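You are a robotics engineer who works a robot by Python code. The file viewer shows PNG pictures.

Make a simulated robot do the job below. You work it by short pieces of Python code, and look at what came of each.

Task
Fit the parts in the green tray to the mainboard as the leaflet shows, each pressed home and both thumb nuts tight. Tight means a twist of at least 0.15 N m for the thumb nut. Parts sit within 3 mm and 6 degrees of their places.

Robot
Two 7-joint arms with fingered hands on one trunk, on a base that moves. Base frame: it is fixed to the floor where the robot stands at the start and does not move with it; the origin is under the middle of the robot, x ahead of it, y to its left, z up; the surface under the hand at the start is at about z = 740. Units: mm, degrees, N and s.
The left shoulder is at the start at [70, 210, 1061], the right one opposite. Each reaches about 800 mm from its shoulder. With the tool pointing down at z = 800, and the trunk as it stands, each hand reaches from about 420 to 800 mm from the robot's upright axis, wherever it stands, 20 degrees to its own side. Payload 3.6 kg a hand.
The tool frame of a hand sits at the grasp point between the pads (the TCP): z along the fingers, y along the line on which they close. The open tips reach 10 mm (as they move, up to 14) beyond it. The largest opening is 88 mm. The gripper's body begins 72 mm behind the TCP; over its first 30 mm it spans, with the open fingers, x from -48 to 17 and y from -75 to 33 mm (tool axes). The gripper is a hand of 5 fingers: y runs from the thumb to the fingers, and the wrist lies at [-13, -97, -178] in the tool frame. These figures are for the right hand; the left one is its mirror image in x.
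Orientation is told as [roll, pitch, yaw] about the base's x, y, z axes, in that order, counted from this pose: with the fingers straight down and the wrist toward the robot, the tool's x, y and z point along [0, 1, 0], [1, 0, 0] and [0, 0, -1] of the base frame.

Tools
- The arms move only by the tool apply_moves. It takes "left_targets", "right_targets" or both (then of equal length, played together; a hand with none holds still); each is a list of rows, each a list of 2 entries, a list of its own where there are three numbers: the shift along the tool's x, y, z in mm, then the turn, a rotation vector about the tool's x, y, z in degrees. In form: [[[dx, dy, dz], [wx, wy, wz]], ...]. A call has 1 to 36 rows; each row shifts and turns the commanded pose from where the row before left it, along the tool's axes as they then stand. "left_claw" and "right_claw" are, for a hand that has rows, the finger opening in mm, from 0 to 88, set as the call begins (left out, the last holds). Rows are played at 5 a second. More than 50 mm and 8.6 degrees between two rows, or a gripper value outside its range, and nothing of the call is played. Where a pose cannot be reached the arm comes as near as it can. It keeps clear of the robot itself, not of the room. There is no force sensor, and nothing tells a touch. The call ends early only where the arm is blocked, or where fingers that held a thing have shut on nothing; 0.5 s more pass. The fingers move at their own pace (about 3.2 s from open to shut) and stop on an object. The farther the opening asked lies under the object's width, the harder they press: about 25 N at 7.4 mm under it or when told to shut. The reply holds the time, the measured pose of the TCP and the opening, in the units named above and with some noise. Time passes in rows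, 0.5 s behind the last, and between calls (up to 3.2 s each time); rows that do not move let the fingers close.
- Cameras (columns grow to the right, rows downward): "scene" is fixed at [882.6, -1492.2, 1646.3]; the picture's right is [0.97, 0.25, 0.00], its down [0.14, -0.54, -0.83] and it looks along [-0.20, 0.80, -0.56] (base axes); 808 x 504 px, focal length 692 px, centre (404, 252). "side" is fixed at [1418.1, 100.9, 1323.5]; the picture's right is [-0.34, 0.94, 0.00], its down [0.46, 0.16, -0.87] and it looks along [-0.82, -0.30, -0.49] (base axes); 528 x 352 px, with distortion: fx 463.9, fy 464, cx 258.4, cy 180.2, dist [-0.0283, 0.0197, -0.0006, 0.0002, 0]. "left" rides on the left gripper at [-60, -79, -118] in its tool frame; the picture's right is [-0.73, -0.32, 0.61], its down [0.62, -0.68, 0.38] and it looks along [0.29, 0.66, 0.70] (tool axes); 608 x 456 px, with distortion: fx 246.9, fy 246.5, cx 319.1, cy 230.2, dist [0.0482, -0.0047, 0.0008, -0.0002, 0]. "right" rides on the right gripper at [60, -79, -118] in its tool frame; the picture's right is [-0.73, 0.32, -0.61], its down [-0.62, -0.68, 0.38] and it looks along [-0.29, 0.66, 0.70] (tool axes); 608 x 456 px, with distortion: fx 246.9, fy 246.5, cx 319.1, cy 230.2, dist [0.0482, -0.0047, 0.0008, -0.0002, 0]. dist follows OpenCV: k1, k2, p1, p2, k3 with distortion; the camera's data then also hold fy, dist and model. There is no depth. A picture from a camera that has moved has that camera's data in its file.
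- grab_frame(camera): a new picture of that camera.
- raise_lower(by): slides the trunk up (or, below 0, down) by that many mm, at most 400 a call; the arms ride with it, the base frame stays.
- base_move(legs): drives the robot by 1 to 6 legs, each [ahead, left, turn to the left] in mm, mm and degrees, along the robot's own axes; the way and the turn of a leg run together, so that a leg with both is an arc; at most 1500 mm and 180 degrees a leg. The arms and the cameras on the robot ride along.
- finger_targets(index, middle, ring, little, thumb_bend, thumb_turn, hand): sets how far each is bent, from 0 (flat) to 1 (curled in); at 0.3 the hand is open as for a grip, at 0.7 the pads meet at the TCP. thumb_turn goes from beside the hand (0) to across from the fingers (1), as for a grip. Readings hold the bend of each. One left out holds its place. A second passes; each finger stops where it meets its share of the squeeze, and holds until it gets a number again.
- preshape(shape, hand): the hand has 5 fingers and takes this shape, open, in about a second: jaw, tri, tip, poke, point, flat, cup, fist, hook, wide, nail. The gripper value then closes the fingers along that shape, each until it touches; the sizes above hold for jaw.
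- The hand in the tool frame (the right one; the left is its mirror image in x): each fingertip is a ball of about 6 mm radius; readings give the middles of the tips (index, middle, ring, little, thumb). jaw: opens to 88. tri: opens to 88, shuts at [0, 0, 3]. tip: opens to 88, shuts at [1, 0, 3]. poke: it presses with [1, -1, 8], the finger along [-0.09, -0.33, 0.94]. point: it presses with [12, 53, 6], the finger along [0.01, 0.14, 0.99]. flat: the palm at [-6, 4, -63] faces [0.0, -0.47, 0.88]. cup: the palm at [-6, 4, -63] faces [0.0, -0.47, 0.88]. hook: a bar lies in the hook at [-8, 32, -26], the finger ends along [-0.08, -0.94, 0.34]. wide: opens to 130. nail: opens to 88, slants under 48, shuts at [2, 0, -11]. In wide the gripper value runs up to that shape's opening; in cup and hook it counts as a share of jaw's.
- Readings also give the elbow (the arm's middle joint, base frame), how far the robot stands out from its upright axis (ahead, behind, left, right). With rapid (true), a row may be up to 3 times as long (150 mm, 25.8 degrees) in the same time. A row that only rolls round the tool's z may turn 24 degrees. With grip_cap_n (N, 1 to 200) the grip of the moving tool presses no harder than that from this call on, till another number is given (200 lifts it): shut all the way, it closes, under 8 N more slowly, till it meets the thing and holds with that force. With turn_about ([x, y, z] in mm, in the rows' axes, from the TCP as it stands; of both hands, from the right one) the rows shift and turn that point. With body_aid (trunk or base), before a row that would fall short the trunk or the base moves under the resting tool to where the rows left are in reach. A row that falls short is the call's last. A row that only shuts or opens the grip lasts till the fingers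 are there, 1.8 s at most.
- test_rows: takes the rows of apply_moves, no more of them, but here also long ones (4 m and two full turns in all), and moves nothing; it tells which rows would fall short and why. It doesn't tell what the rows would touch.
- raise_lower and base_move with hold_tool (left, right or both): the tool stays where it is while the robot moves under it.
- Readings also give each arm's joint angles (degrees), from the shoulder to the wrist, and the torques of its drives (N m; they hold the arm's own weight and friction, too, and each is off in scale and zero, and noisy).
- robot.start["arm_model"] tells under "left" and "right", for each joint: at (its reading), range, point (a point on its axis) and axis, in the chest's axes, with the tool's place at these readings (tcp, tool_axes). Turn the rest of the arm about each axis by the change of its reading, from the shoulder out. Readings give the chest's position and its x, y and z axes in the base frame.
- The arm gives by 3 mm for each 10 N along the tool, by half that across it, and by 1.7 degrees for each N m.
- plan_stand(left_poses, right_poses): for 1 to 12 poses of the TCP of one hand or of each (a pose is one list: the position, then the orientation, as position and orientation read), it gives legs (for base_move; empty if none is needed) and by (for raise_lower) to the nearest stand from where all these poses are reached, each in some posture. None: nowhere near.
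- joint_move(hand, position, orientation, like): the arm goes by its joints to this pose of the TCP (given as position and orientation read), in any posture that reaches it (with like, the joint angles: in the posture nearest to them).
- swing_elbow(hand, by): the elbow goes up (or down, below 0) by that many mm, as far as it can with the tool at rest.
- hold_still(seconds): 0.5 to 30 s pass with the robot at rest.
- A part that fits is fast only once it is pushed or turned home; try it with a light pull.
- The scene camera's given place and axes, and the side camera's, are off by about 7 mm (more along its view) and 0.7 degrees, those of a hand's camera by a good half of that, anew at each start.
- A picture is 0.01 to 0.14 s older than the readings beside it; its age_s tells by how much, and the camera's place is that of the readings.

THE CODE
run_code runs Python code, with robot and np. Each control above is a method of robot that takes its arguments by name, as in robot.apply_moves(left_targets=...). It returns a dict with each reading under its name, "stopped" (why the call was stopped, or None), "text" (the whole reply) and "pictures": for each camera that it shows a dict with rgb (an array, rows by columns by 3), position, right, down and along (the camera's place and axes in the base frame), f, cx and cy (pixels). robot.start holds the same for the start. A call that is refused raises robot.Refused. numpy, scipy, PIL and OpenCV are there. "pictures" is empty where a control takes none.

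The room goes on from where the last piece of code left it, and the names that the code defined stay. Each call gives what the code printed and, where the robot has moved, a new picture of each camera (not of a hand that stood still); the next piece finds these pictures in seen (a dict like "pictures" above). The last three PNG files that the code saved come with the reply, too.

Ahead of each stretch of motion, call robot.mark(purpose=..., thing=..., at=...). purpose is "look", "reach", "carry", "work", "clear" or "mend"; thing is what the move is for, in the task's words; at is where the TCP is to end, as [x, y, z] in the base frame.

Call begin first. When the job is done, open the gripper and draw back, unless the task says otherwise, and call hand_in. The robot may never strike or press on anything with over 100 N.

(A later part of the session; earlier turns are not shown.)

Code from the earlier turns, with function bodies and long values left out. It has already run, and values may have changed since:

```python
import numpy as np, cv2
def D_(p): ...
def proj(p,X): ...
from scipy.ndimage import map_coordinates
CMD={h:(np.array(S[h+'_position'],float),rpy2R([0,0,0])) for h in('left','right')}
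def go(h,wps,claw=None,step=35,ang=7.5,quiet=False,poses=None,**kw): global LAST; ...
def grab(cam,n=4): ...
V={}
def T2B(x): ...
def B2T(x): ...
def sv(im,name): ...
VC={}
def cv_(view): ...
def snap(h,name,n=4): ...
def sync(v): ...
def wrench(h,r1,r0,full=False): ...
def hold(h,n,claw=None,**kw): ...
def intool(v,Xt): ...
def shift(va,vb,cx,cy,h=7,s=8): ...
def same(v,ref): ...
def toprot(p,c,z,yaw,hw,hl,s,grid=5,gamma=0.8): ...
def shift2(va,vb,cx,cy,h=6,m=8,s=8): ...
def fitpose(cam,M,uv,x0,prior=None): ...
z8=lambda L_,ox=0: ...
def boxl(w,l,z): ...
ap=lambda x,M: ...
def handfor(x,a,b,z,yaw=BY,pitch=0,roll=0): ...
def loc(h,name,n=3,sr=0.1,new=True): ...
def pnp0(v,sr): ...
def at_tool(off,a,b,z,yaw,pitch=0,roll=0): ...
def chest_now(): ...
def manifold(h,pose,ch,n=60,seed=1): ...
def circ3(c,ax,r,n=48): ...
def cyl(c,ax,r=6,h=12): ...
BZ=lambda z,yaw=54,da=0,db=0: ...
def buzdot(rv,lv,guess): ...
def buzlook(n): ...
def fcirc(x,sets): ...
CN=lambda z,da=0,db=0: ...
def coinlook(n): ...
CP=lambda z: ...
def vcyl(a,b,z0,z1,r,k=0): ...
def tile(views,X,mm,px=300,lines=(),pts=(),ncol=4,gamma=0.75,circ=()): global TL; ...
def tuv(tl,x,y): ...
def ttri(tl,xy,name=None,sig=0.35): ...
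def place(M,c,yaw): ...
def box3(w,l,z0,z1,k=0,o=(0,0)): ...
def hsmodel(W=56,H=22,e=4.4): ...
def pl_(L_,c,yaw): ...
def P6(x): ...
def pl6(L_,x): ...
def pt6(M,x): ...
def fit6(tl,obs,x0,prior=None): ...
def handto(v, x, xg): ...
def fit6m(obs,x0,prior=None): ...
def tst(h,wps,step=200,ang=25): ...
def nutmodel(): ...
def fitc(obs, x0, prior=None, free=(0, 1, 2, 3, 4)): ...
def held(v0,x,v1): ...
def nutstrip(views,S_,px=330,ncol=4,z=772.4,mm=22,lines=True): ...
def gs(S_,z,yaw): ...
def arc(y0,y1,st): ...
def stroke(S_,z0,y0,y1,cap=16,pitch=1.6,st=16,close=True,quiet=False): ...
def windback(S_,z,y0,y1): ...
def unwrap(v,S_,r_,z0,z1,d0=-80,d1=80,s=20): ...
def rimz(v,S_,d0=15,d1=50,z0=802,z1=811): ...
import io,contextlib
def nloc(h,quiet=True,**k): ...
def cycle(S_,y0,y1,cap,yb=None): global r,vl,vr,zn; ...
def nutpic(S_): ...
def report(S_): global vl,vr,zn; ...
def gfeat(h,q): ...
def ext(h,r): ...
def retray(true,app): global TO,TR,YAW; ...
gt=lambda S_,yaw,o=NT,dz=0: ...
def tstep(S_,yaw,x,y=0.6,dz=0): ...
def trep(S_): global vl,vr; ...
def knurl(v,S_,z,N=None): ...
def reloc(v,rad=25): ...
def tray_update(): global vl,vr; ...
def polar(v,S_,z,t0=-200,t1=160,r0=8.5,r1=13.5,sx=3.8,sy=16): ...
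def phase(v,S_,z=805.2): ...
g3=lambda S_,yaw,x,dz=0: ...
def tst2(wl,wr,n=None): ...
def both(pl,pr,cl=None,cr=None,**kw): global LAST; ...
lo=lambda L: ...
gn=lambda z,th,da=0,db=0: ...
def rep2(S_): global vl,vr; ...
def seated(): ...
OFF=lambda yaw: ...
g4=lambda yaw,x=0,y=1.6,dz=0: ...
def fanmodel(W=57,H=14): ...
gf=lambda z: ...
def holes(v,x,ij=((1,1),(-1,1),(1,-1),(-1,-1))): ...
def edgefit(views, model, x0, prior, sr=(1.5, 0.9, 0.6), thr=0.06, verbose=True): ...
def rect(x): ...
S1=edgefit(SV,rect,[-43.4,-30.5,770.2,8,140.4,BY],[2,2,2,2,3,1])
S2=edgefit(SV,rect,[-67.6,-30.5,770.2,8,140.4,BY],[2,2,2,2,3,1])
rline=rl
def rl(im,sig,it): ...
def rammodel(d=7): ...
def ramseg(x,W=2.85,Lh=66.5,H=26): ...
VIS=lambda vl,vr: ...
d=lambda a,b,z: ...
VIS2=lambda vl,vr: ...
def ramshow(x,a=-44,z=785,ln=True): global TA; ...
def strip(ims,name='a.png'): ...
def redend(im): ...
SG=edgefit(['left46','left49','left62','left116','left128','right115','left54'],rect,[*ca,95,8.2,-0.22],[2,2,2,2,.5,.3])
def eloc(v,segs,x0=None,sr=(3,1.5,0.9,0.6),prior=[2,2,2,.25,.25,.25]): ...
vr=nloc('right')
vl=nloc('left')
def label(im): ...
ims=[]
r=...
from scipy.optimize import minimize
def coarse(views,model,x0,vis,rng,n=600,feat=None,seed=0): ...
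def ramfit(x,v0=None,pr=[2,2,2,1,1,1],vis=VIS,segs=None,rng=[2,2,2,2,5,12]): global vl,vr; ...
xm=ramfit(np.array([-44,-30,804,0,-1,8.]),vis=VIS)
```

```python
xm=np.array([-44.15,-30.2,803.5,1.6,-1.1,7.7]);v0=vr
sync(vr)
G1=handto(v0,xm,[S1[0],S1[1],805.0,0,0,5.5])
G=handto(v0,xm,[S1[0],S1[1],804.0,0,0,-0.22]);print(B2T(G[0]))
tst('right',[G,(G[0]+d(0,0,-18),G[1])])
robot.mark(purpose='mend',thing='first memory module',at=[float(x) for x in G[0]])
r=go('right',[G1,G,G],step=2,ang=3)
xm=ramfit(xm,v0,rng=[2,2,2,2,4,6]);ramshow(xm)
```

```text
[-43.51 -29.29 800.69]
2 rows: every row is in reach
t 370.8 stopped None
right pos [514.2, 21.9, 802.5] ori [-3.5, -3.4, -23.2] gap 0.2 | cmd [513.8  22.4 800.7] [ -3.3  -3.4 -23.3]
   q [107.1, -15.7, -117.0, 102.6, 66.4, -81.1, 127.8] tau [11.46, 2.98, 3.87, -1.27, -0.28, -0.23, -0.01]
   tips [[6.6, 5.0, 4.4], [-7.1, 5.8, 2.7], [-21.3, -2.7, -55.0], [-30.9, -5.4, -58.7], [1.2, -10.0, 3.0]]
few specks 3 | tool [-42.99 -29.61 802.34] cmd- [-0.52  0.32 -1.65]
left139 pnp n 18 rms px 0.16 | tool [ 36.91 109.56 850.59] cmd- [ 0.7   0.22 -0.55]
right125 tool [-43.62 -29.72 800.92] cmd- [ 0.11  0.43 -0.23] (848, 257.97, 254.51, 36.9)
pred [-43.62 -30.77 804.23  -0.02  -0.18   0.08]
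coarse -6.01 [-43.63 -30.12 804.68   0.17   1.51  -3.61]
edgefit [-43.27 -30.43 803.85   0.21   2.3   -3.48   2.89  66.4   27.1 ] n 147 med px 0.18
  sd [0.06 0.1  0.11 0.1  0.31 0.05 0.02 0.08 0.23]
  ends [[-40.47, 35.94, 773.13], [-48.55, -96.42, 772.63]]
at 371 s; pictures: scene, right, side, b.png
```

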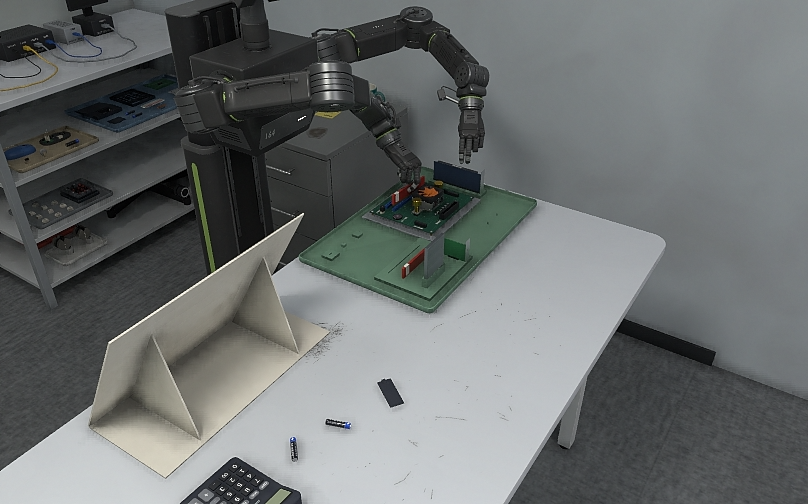

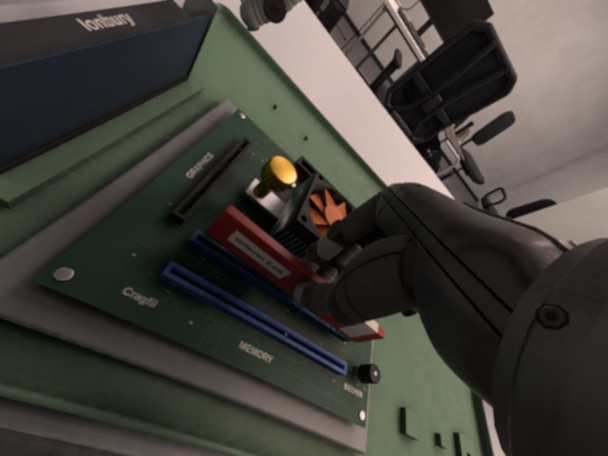

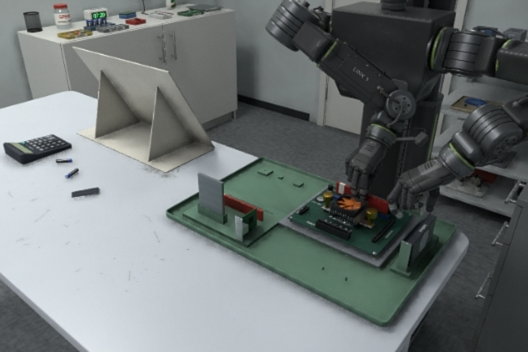

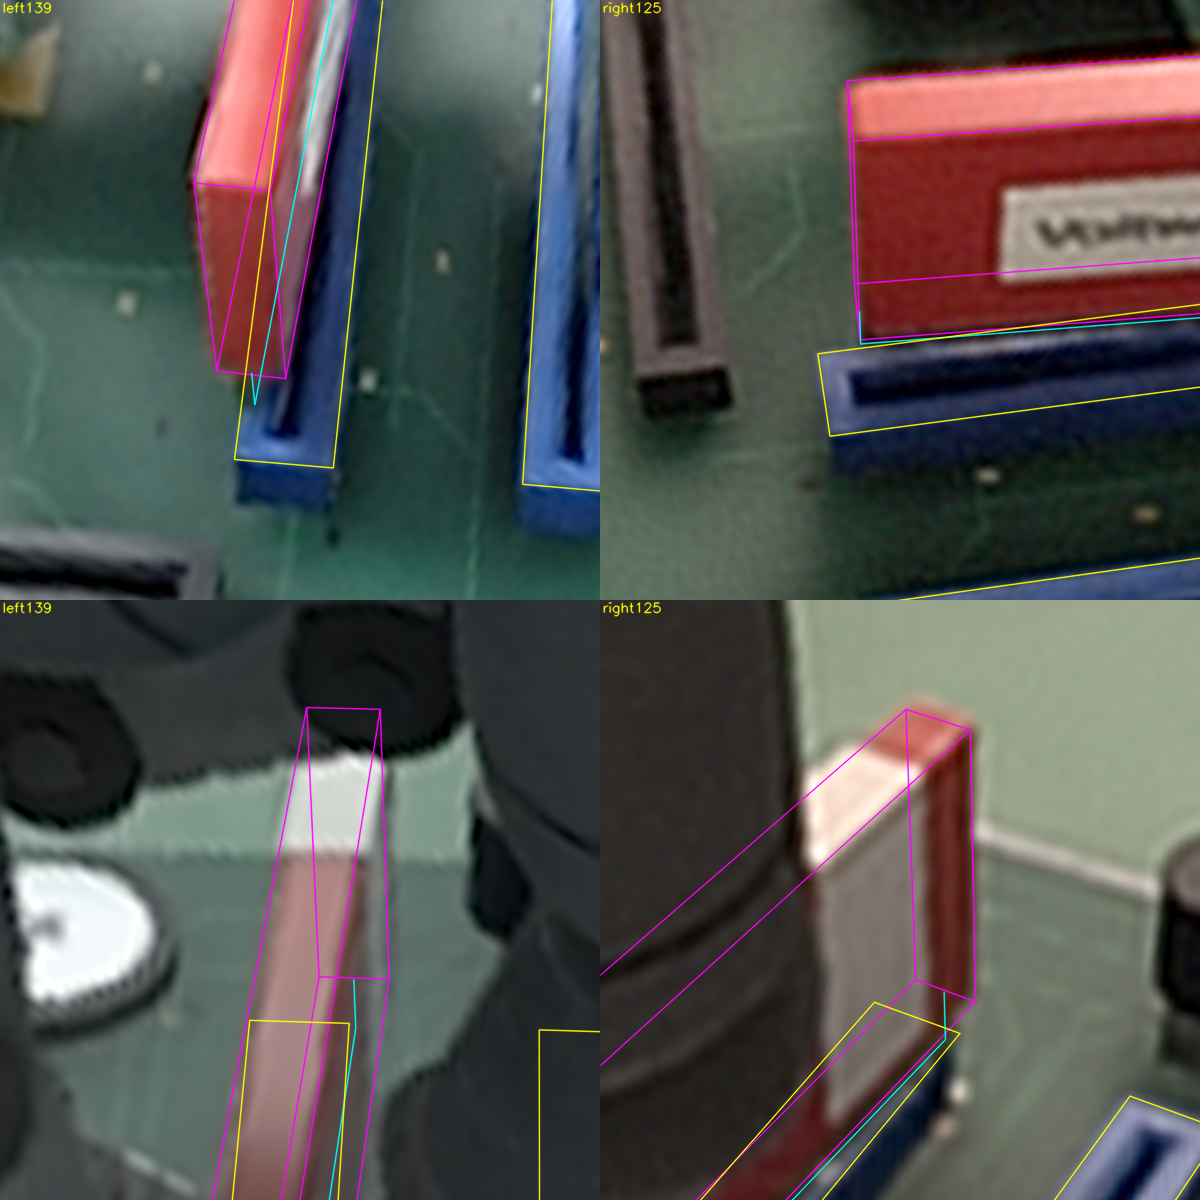

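```python
for i in range(3):
    r=robot.hold_still(seconds=0.6);g=grab('right',3);print(r['t'],label(g['rgbf']),r['right_finger_gap'],[r['right_fingertips'][k] for k in (0,1,4)],r['right_bend'])
LAST=r
xm=ramfit(xm,rng=[2,2,2,2,4,6]);ramshow(xm)
```

```text
371.4 (856, 257.91, 255.42, 35.9) 0.2 [[6.6, 5.0, 4.4], [-7.1, 5.8, 2.7], [-0.2, -9.1, 3.4]] [0.69, 0.7, 1.0, 1.0, 0.68, 1.0]
372.0 (861, 258.01, 255.5, 35.9) 0.2 [[6.6, 5.0, 4.4], [-7.1, 5.8, 2.7], [-0.2, -9.1, 3.4]] [0.69, 0.7, 1.0, 1.0, 0.68, 1.0]
372.6 (860, 258.0, 255.51, 35.9) 0.2 [[6.6, 5.0, 4.4], [-7.1, 5.8, 2.7], [-0.2, -9.1, 3.4]] [0.69, 0.7, 1.0, 1.0, 0.68, 1.0]
few specks 3 | tool [-42.96 -29.72 802.31] cmd- [-0.55  0.43 -1.62]
left140 pnp n 20 rms px 0.13 | tool [ 36.96 109.51 850.56] cmd- [ 0.64  0.27 -0.52]
right126 tool [-43.53 -29.92 800.82] cmd- [ 0.03  0.63 -0.13] (859, 258.08, 255.54, 35.9)
coarse -5.86 [-43.25 -30.64 804.37   0.19   2.11  -2.84]
edgefit [-43.01 -30.85 803.63   0.05   2.03  -2.86   2.87  66.35  26.81] n 142 med px 0.22
  sd [0.06 0.11 0.1  0.1  0.23 0.06 0.03 0.09 0.15]
  ends [[-40.8, 35.45, 772.71], [-47.41, -96.98, 772.58]]
at 373 s; pictures: scene, side, b.png
```

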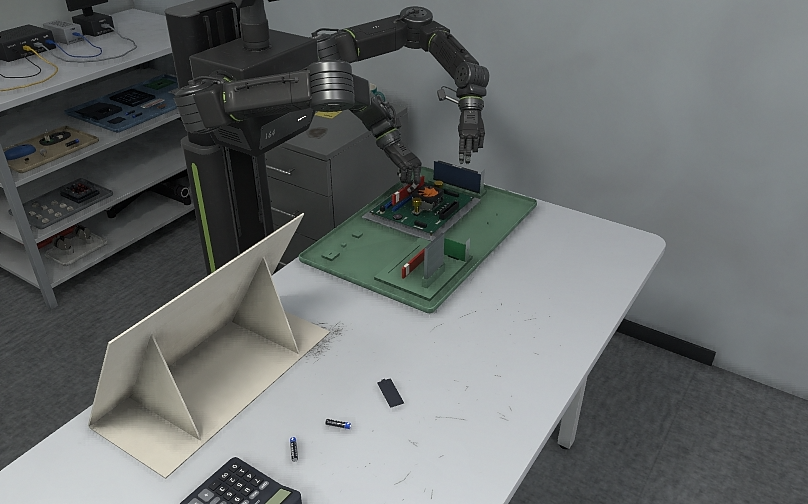

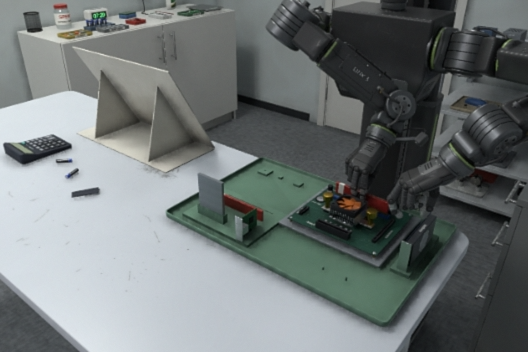

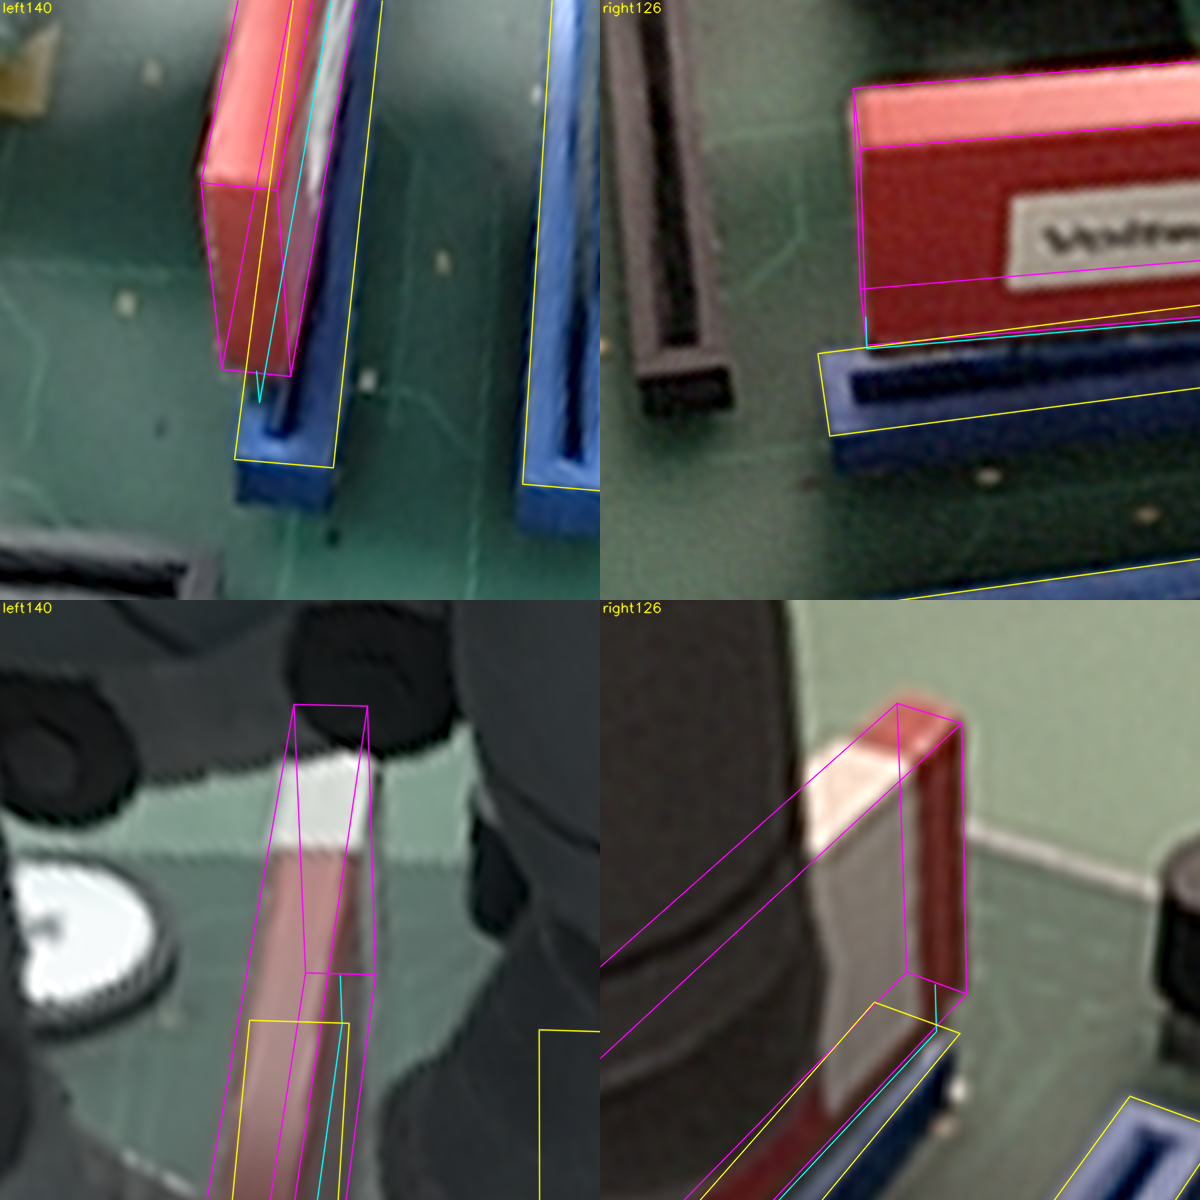

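```python
xm=np.array([-43.15,-30.8,803.85,0.05,2.0,-2.95]);v0=vr
G1=handto(v0,xm,[S1[0],S1[1],803.2,0,0,-0.22]);G=(G1[0]+d(0,0,-6),G1[1])
sync(vr);r0=LAST
robot.mark(purpose='carry',thing='first memory module',at=[float(x) for x in G[0]])
r=go('right',[G1,G1,G],step=2,ang=2)
print(wrench('right',r,r0).round(1),ext('right',r))
xm=ramfit(xm,v0,rng=[2,2,3,2,4,6]);ramshow(xm,z=780,ln=False)
```

```text
t 374.0 stopped None
right pos [513.5, 21.7, 798.3] ori [-3.2, -5.5, -20.7] gap 0.3 | cmd [513.4  22.3 794.2] [ -3.2  -5.6 -20.3]
   q [107.2, -16.1, -118.2, 104.1, 63.2, -80.6, 128.8] tau [8.2, 2.21, 2.37, -0.16, 0.19, 0.14, -0.04]
   tips [[6.6, 5.0, 4.4], [-7.1, 5.8, 2.7], [-21.3, -2.7, -55.0], [-30.9, -5.4, -58.7], [-0.3, -8.3, 2.1]]
[-0.5  0.1  7.1] [ 0.06 -1.1   6.96  0.    0.01  0.04]
right127 pnp n 4 rms px 0.06 | tool [-44.45 -29.29 798.1 ] cmd- [ 0.63 -0.19 -3.95]
left141 pnp n 24 rms px 0.10 | tool [ 36.6  109.48 850.65] cmd- [ 1.    0.3  -0.61]
right127 tool [-44.19 -29.44 797.57] cmd- [ 0.38 -0.03 -3.42] (837, 258.68, 255.2, 35.5)
pred [-43.88 -30.32 800.62   0.25  -0.02  -0.42]
coarse -6.1 [-44.21 -30.15 802.2   -0.01  -0.9    0.  ]
edgefit [-44.05 -30.49 801.61   0.25  -1.48   0.25   2.92  66.36  26.76] n 141 med px 0.22
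  sd [0.06 0.11 0.1  0.11 0.24 0.07 0.03 0.09 0.16]
  ends [[-43.54, 35.94, 770.9], [-42.96, -96.65, 770.33]]
at 374 s; pictures: scene, right, side, b.png
```

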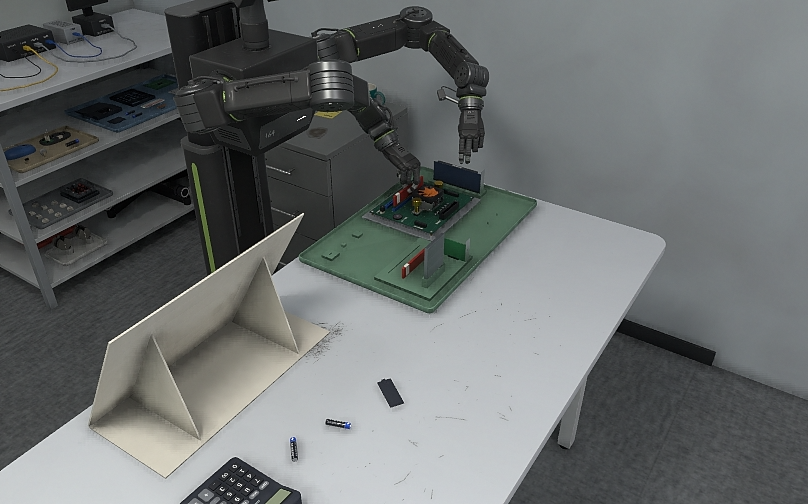

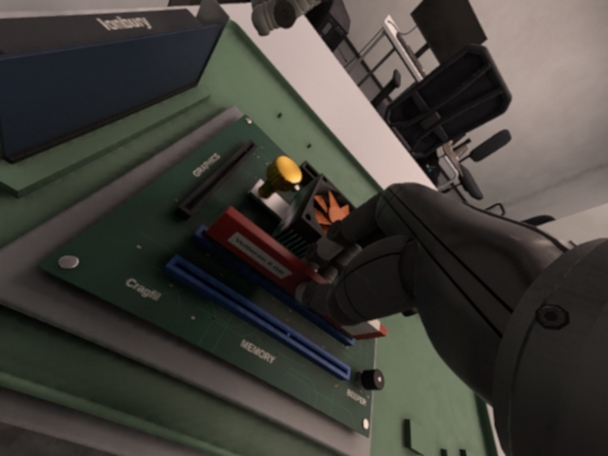

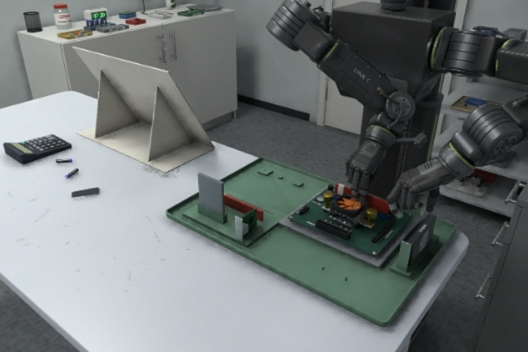

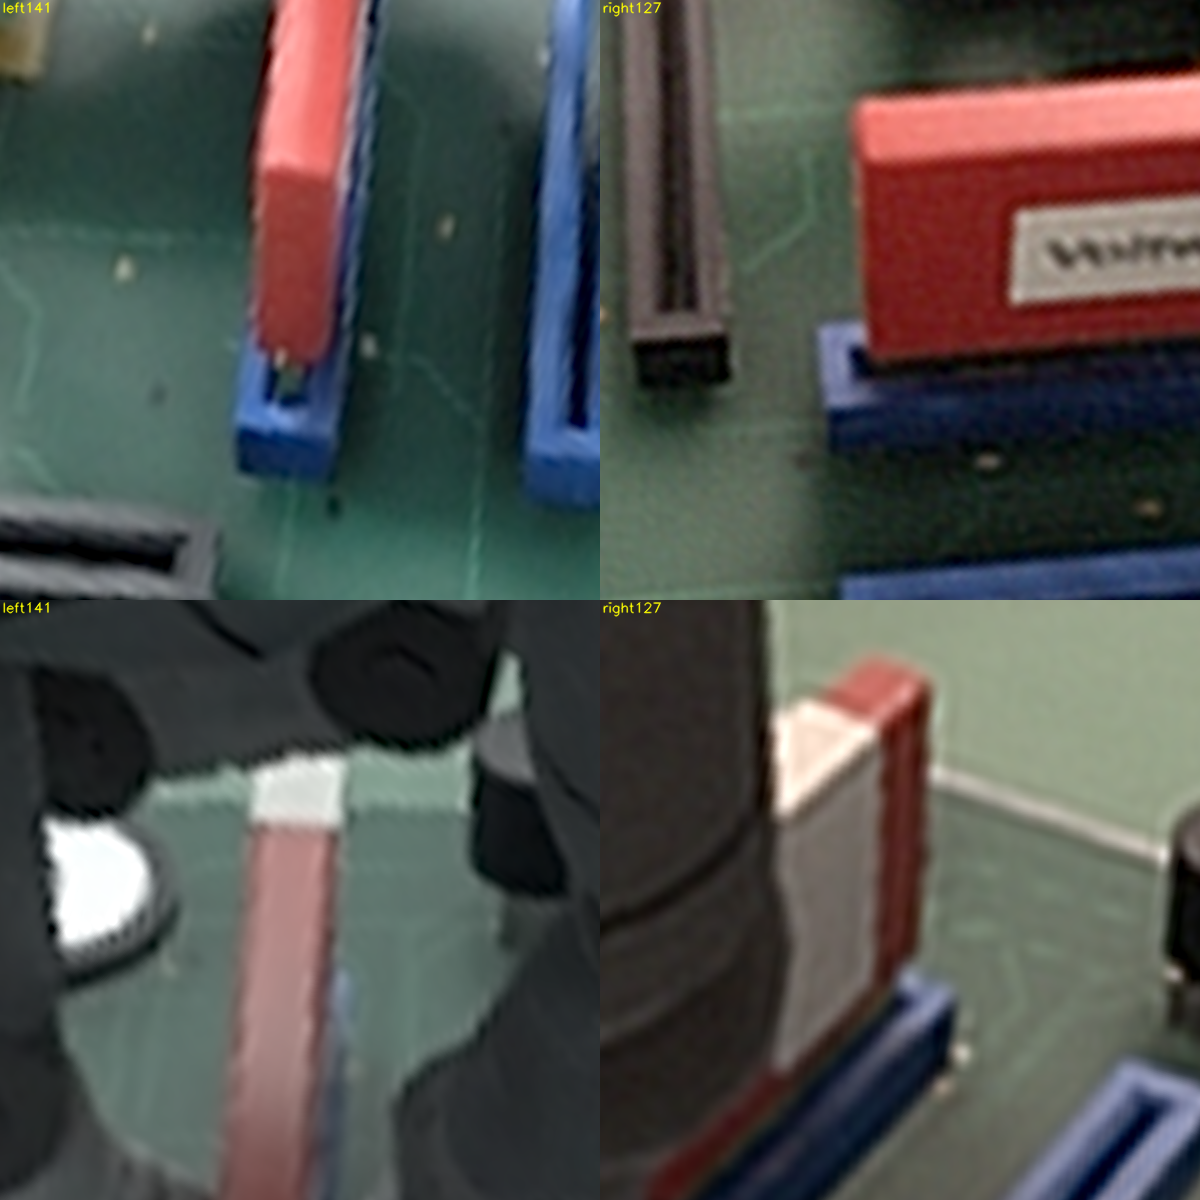

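```python
snap('right','rz',12);VC['rz']=VC[vr].copy();snap('left','lz',12);VC['lz']=VC[vl].copy()
V['rz'].update({k:V[vr][k] for k in('position','right','down','along')});V['lz'].update({k:V[vl][k] for k in('position','right','down','along')})
SI=np.array([S1[0],S1[1],769.2,2.2,133.8,-0.22]);SI2=np.array([S2[0],S2[1],769.2,2.2,133.8,-0.22])
L=[rline(SI,2),rline(SI2,2)]+pl6(rammodel(5)[-1:],xm)
im=np.vstack([np.hstack([tile(['rz'],[-43.5,36,771],9,px=400,gamma=0.55,lines=l),tile(['rz'],[-43.5,-96,771],9,px=400,gamma=0.55,lines=l),tile(['rz'],[-55,-38,771],20,px=400,gamma=0.55,lines=l),tile(['lz'],[-43.5,36,771],9,px=400,gamma=0.55,lines=l)]) for l in ([],L)]);sv(im,'a.png')
sv(tile(['right111','right112','right113','right116','right121','right126'],[-43.5,-30,775],60,px=500,gamma=0.5,ncol=3),'b.png')
ims=[cv2.resize((255*(V[v]['rgbf'][215:350,200:400].clip(0,255)/160).clip(0,1)**0.6).astype(np.uint8),None,fx=4,fy=4,interpolation=cv2.INTER_CUBIC) for v in ['right112','right113','right121','right126']]
sv(np.vstack([np.hstack(ims[:2]),np.hstack(ims[2:])]),'c.png')
```

```text
at 374 s; pictures: a.png, b.png, c.png
```

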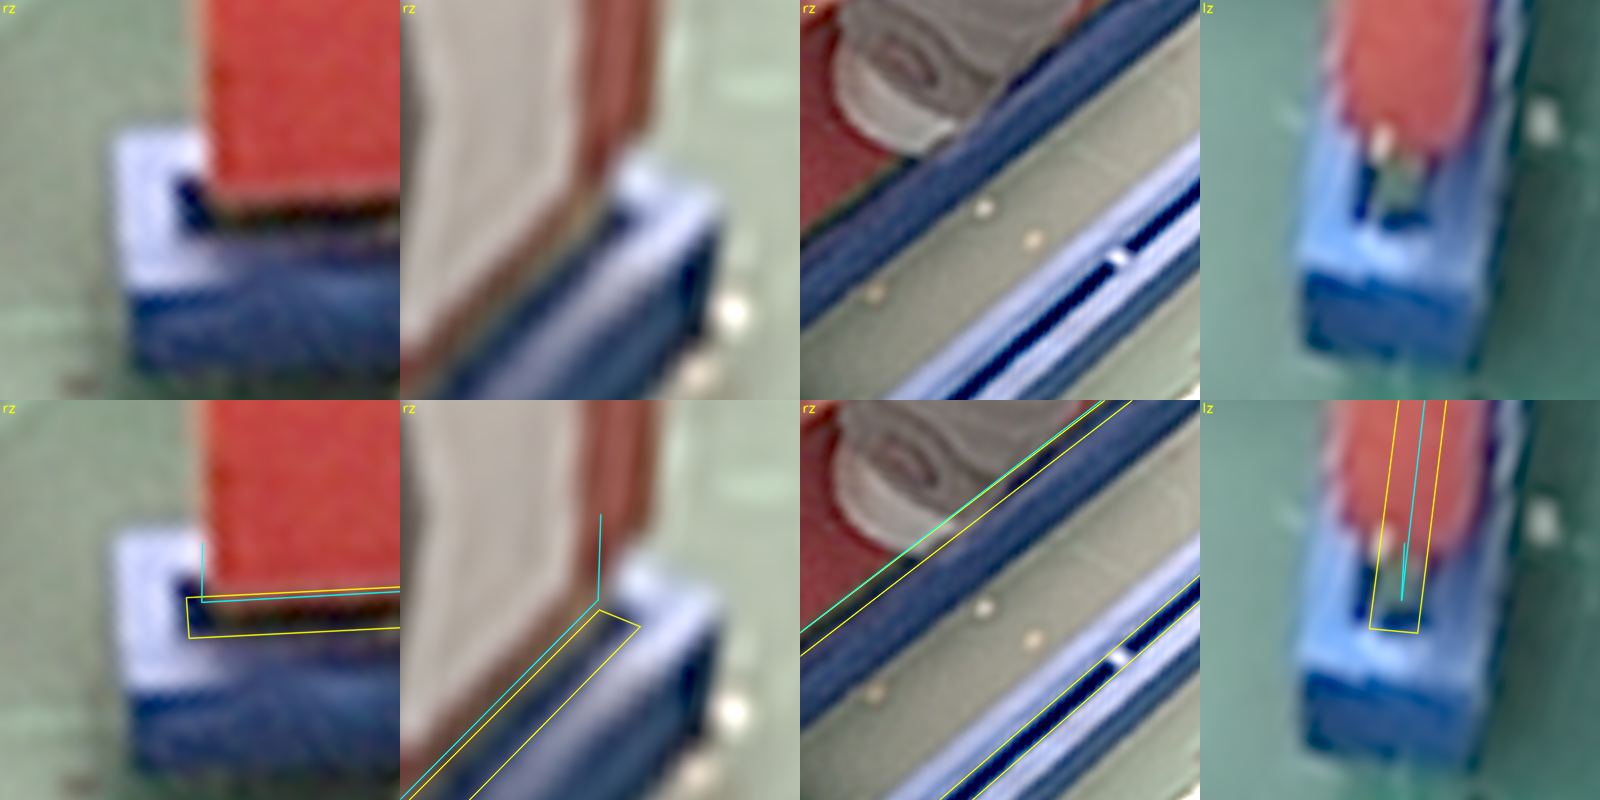

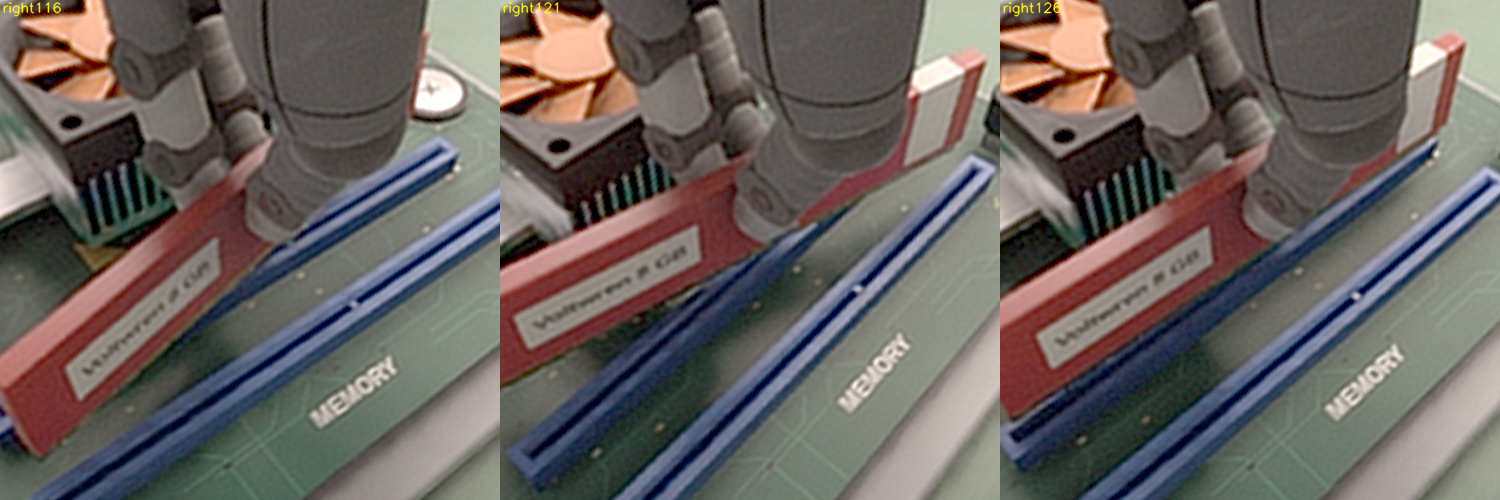

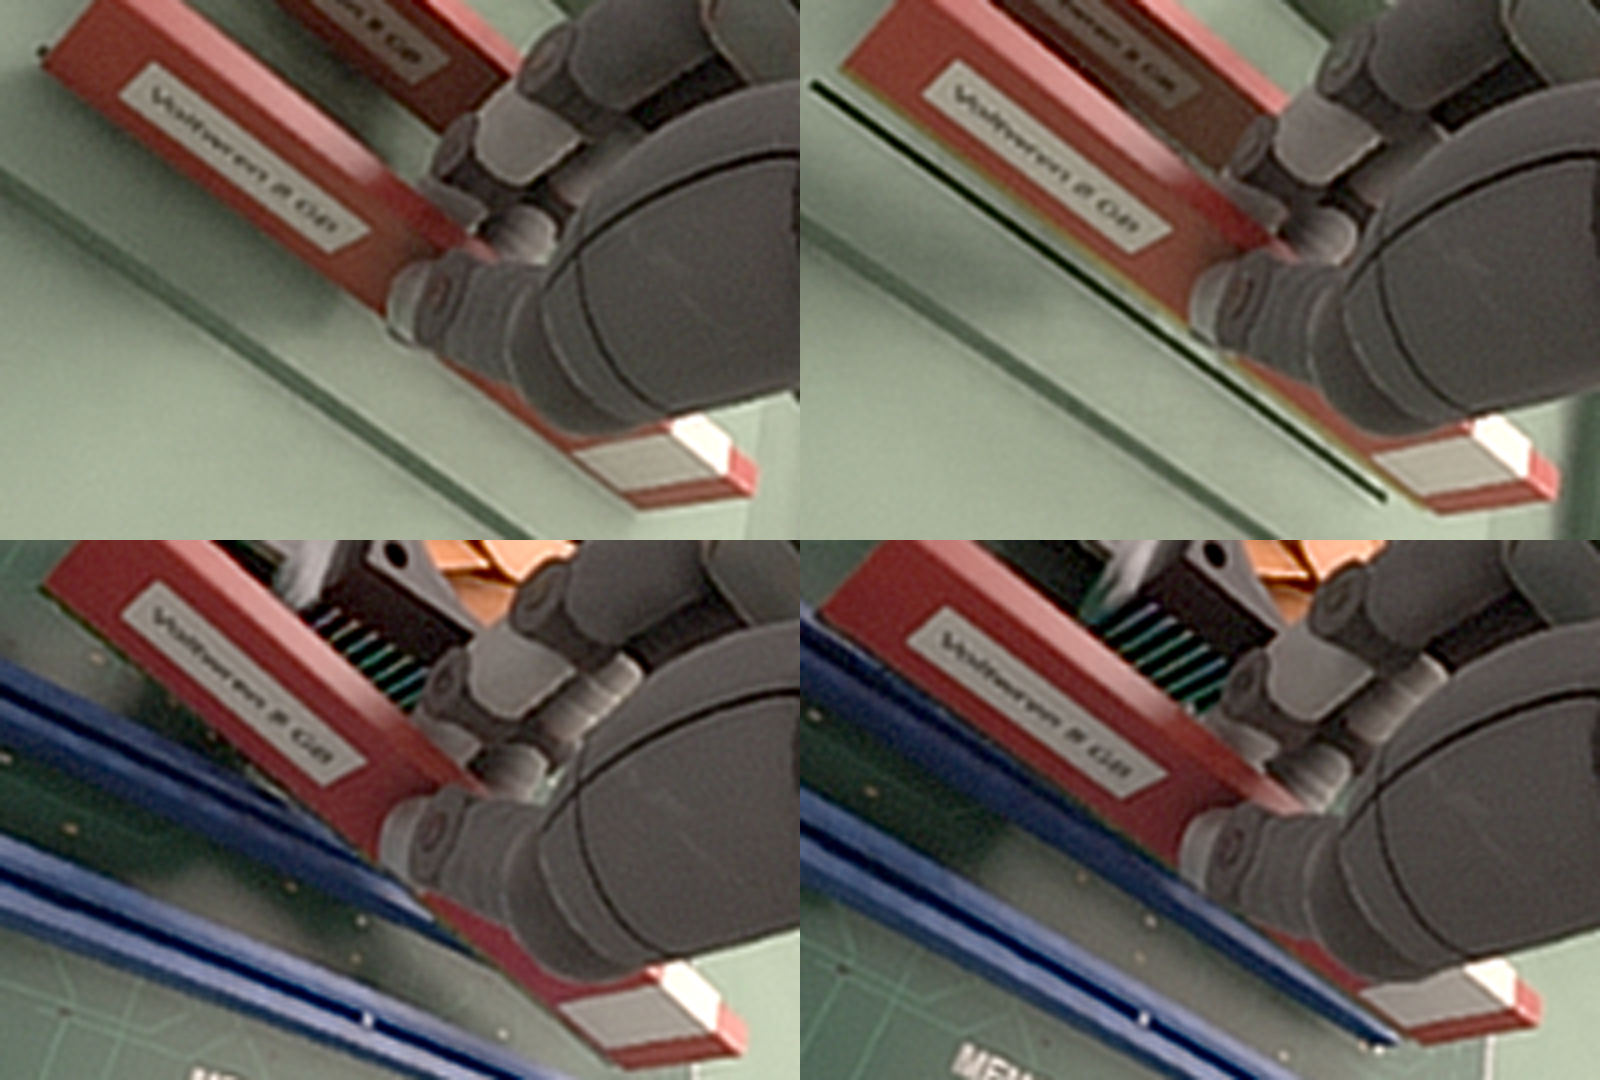

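```python
v0=vr
G1=handto(v0,xm,[S1[0]-0.1,xm[1]+0.7,801.2,0,-0.5,-0.75]);G=(G1[0]+d(0,0,-6),G1[1])
print(B2T(G1[0]),B2T(CMD['right'][0]))
robot.mark(purpose='work',thing='first memory module',at=[float(x) for x in G[0]])
r=go('right',[G1,G1,G],step=2,ang=2)
print(wrench('right',r,r0).round(1),ext('right',r))
xm=ramfit(xm,v0,rng=[2,2,3,2,4,6]);ramshow(xm,z=780,ln=False)
```

```text
[-43.79 -28.76 797.16] [-43.82 -29.47 794.15]
t 375.5 stopped None
right pos [515.8, 22.5, 797.1] ori [-3.1, -4.5, -21.9] gap 0.9 | cmd [513.7  23.  791.2] [ -3.3  -4.6 -21.5]
   q [106.5, -16.1, -117.9, 102.8, 64.4, -80.7, 128.2] tau [6.57, 1.48, 1.97, -0.06, 0.38, 0.83, -0.07]
   tips [[6.6, 5.0, 4.4], [-7.1, 5.8, 2.7], [-21.3, -2.7, -55.0], [-30.9, -5.4, -58.7], [-0.3, -8.3, 2.1]]
[-0.6 -2.  12.3] [-0.34 -3.06 12.14  0.    0.   -0.03]
right128 pnp n 4 rms px 0.07 | tool [-43.79 -28.91 796.71] cmd- [-0.    0.15 -5.54]
left142 pnp n 25 rms px 0.17 | tool [ 36.2  109.18 850.69] cmd- [ 1.4   0.61 -0.66]
right128 tool [-43.57 -29.01 796.35] cmd- [-0.22  0.25 -5.18] (838, 259.51, 256.25, 34.4)
pred [-43.38 -30.06 800.38   0.22  -0.45  -0.96]
coarse -5.85 [-43.55 -30.07 801.78   0.21   0.26   0.05]
edgefit [-43.4  -30.48 801.13   0.43   0.02   0.34   2.93  66.45  26.26] n 136 med px 0.16
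  sd [0.05 0.12 0.1  0.1  0.27 0.06 0.03 0.1  0.22]
  ends [[-43.81, 36.05, 770.63], [-43.02, -96.55, 769.63]]
at 376 s; pictures: scene, side, b.png
```

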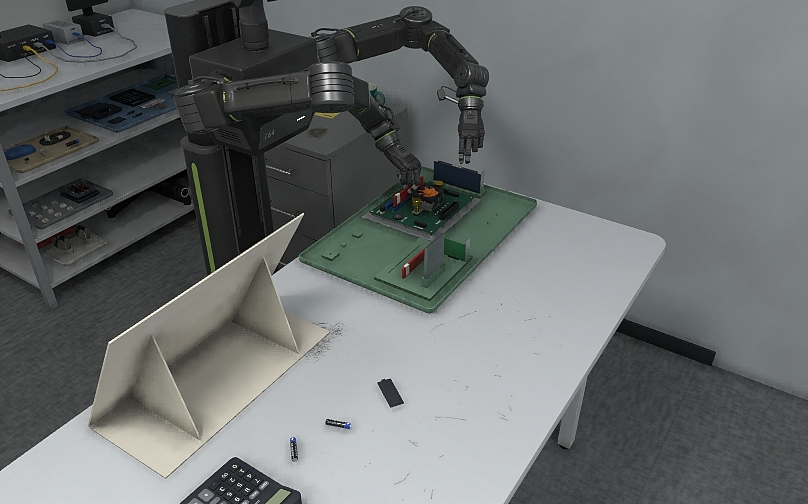

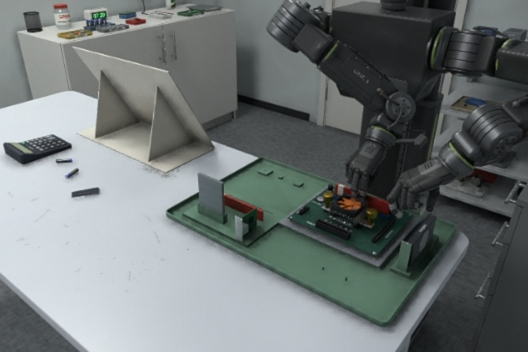

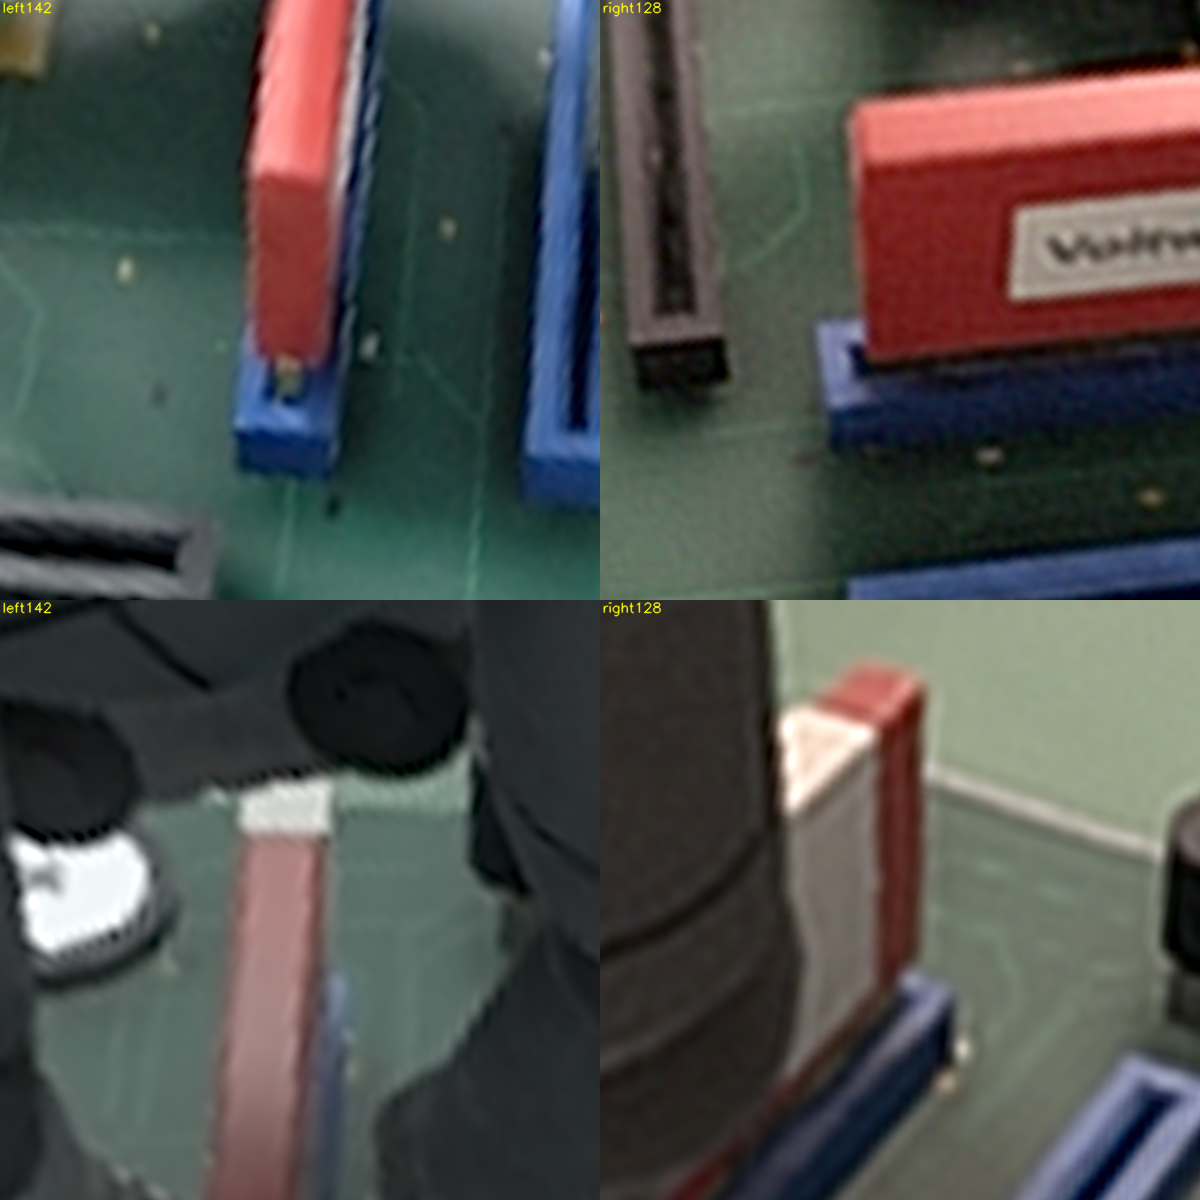

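```python
v0=vr;p,R=CMD['right']
robot.mark(purpose='work',thing='first memory module',at=[float(x) for x in p+d(-0.5,0,7.8)])
r=go('right',[(p+d(-0.5,0,7.8),R)],step=4)
print(wrench('right',r,r0).round(1),ext('right',r))
xm=ramfit(xm,v0,rng=[2,2,3,2,4,6])
def ramends(S,name='a.png'):
    snap('right','rz',12);VC['rz']=VC[vr].copy();snap('left','lz',8);VC['lz']=VC[vl].copy()
    V['rz'].update({k:V[vr][k] for k in('position','right','down','along')});V['lz'].update({k:V[vl][k] for k in('position','right','down','along')})
    L=[rline(np.array([S[0],S[1],769.2,2.2,133.8,-0.22]),2),rline(S,2)]+pl6([(boxl(1.6,133,-31.3),1)],xm)
    im=np.vstack([np.hstack([tile(['rz'],[S[0],36,771],9,px=500,gamma=0.55,lines=l),tile(['rz'],[S[0],-96,771],9,px=500,gamma=0.55,lines=l),tile(['lz'],[S[0],36,771],9,px=500,gamma=0.55,lines=l)]) for l in ([],L)]);sv(im,name)
ramends(S1)
```

```text
t 376.2 stopped None
right pos [512.3, 22.9, 797.9] ori [-3.3, -4.2, -22.0] gap 0.9 | cmd [513.2  23.1 799. ] [ -3.3  -4.6 -21.5]
   q [106.7, -16.0, -117.4, 103.1, 64.8, -81.1, 128.0] tau [12.19, 3.0, 5.82, -1.13, -0.7, 0.15, 0.07]
   tips [[7.8, 4.6, 4.1], [-7.1, 5.8, 2.7], [-21.3, -2.7, -55.0], [-30.9, -5.4, -58.7], [0.0, -9.0, 3.3]]
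[ 1.1 -2.8 -2.7] [ 1.27 -3.67 -3.44 -0.   -0.    0.01]
right129 pnp n 4 rms px 0.07 | tool [-44.31 -29.06 798.29] cmd- [0.02 0.31 0.67]
left143 pnp n 25 rms px 0.22 | tool [ 37.25 109.37 850.28] cmd- [ 0.35  0.42 -0.25]
right129 tool [-44.06 -29.26 797.76] cmd- [-0.23  0.5   1.2 ] (791, 257.78, 256.84, 34.5)
pred [-43.88 -30.73 802.55   0.35   0.21   0.38]
coarse -5.86 [-44.33 -30.13 801.65   0.06  -1.5    0.  ]
edgefit [-44.19 -30.44 800.97   0.35  -1.79   0.27   2.9   66.43  26.61] n 140 med px 0.22
  sd [0.06 0.1  0.1  0.1  0.24 0.05 0.02 0.09 0.19]
  ends [[-43.54, 36.05, 770.39], [-42.89, -96.55, 769.58]]
at 376 s; pictures: scene, side, a.png
```

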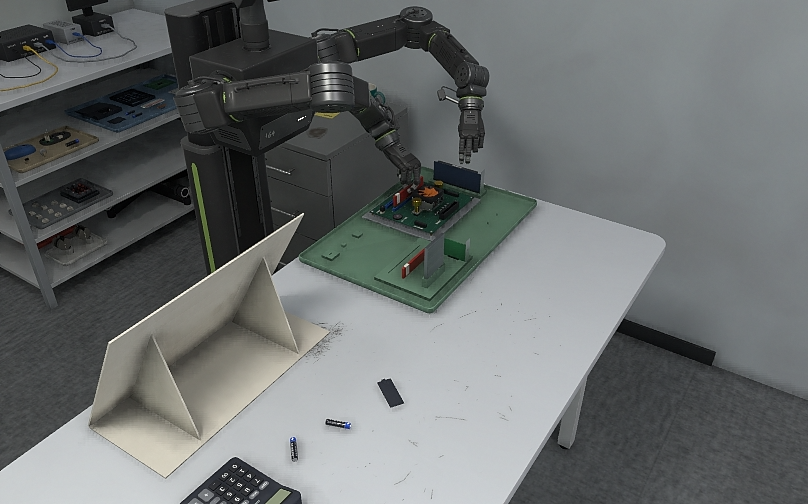

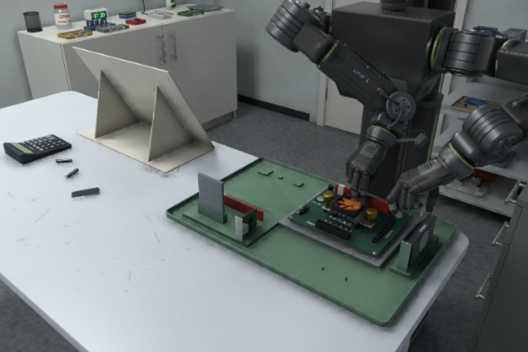

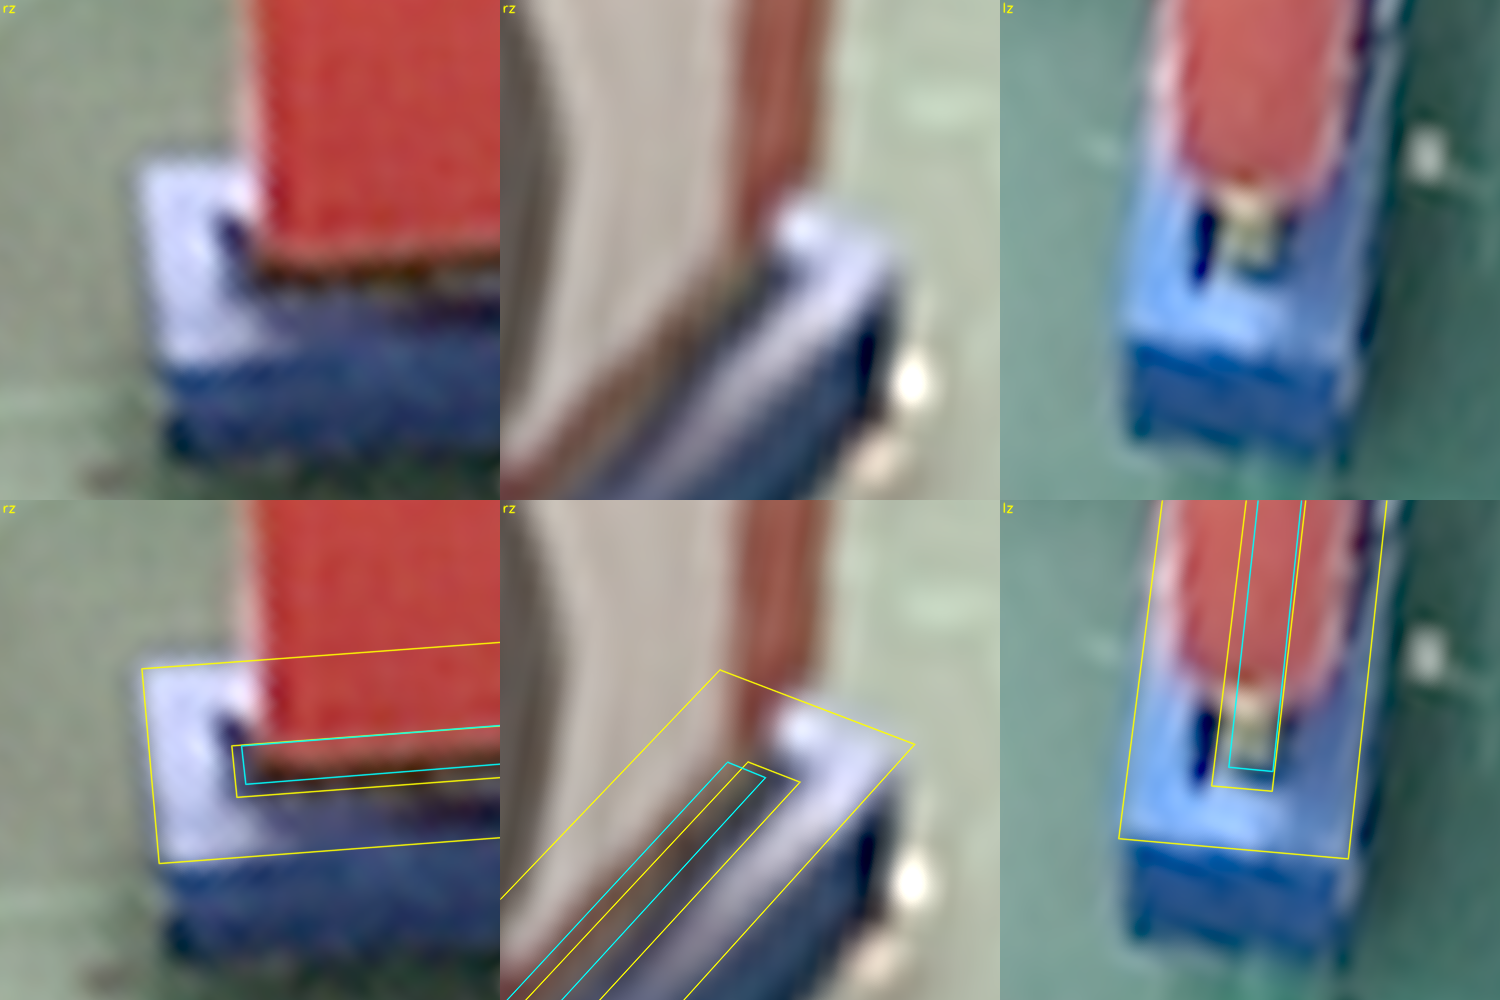

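```python
def refit(l_,r_,x,vis=VIS,rng=[1,1,1.5,2,3,3],el=False):
    if el:
        with contextlib.redirect_stdout(io.StringIO()) as f: eloc(r_,rect(S2)+rect(SG),sr=(1.0,0.7),prior=[1,1,1,.15,.15,.15])
    x=coarse([l_,r_],ramseg,x[:6],vis(l_,r_),rng)
    x=edgefit2([l_,r_],ramseg,np.r_[x[:6],2.9,66.4,26.8],[1,1,1,1,1,1]+[.03,.1,.2],vis=vis(l_,r_),sr=(1.0,0.7,0.6))[:6];return x
x116=refit('left130','right116',np.array([-43.5,-30.5,802,1,0,13.]),vis=VIS2,el=True)
L=pl6(rammodel(5),x116)+[rline(S1,2)]
im=np.vstack([tile(['left130','right116'],[-55,33,785],24,px=600,ncol=2,lines=L),tile(['left130','right116'],[-30,-97,785],24,px=600,ncol=2,lines=L)]);sv(im,'b.png')
# straightened strips along the slot, in the plane of its top
def rstrip(v,S,z=770.1,w=7,s=10,g=0.5):
    c=cv_(v);bb,aa=np.meshgrid(np.arange(74,-74,-1/s),np.arange(w,-w,-1/(2*s)));X=pt6(np.c_[aa.ravel(),bb.ravel(),0*aa.ravel()],[S[0],S[1],z,0,0,S[5]]);uv=proj(c,T2B(X)).reshape(*aa.shape,2).astype(np.float32)
    im=cv2.remap(V[v]['rgbf'].astype(np.float32),uv[...,0],uv[...,1],cv2.INTER_CUBIC);im=(255*(im.clip(0,150)/150)**g).astype(np.uint8)
    for a in(1.1,-1.1,4.1,-4.1): im[int((w-a)*2*s),::8]=(255,255,0)
    return im
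sv(np.vstack([rstrip('rz',S1),rstrip('rz',S2),rstrip('right128',S1),rstrip('right126',S1)]),'a.png')
```

```text
coarse -4.35 [-43.34 -29.74 802.61   0.36   2.    12.17]
edgefit [-43.41 -30.07 802.11   0.84   1.17  12.37   2.81  66.41  28.3 ] n 124 med px 0.19
  sd [0.05 0.09 0.15 0.17 0.24 0.04 0.03 0.08 0.26]
at 376 s; pictures: b.png, a.png
```

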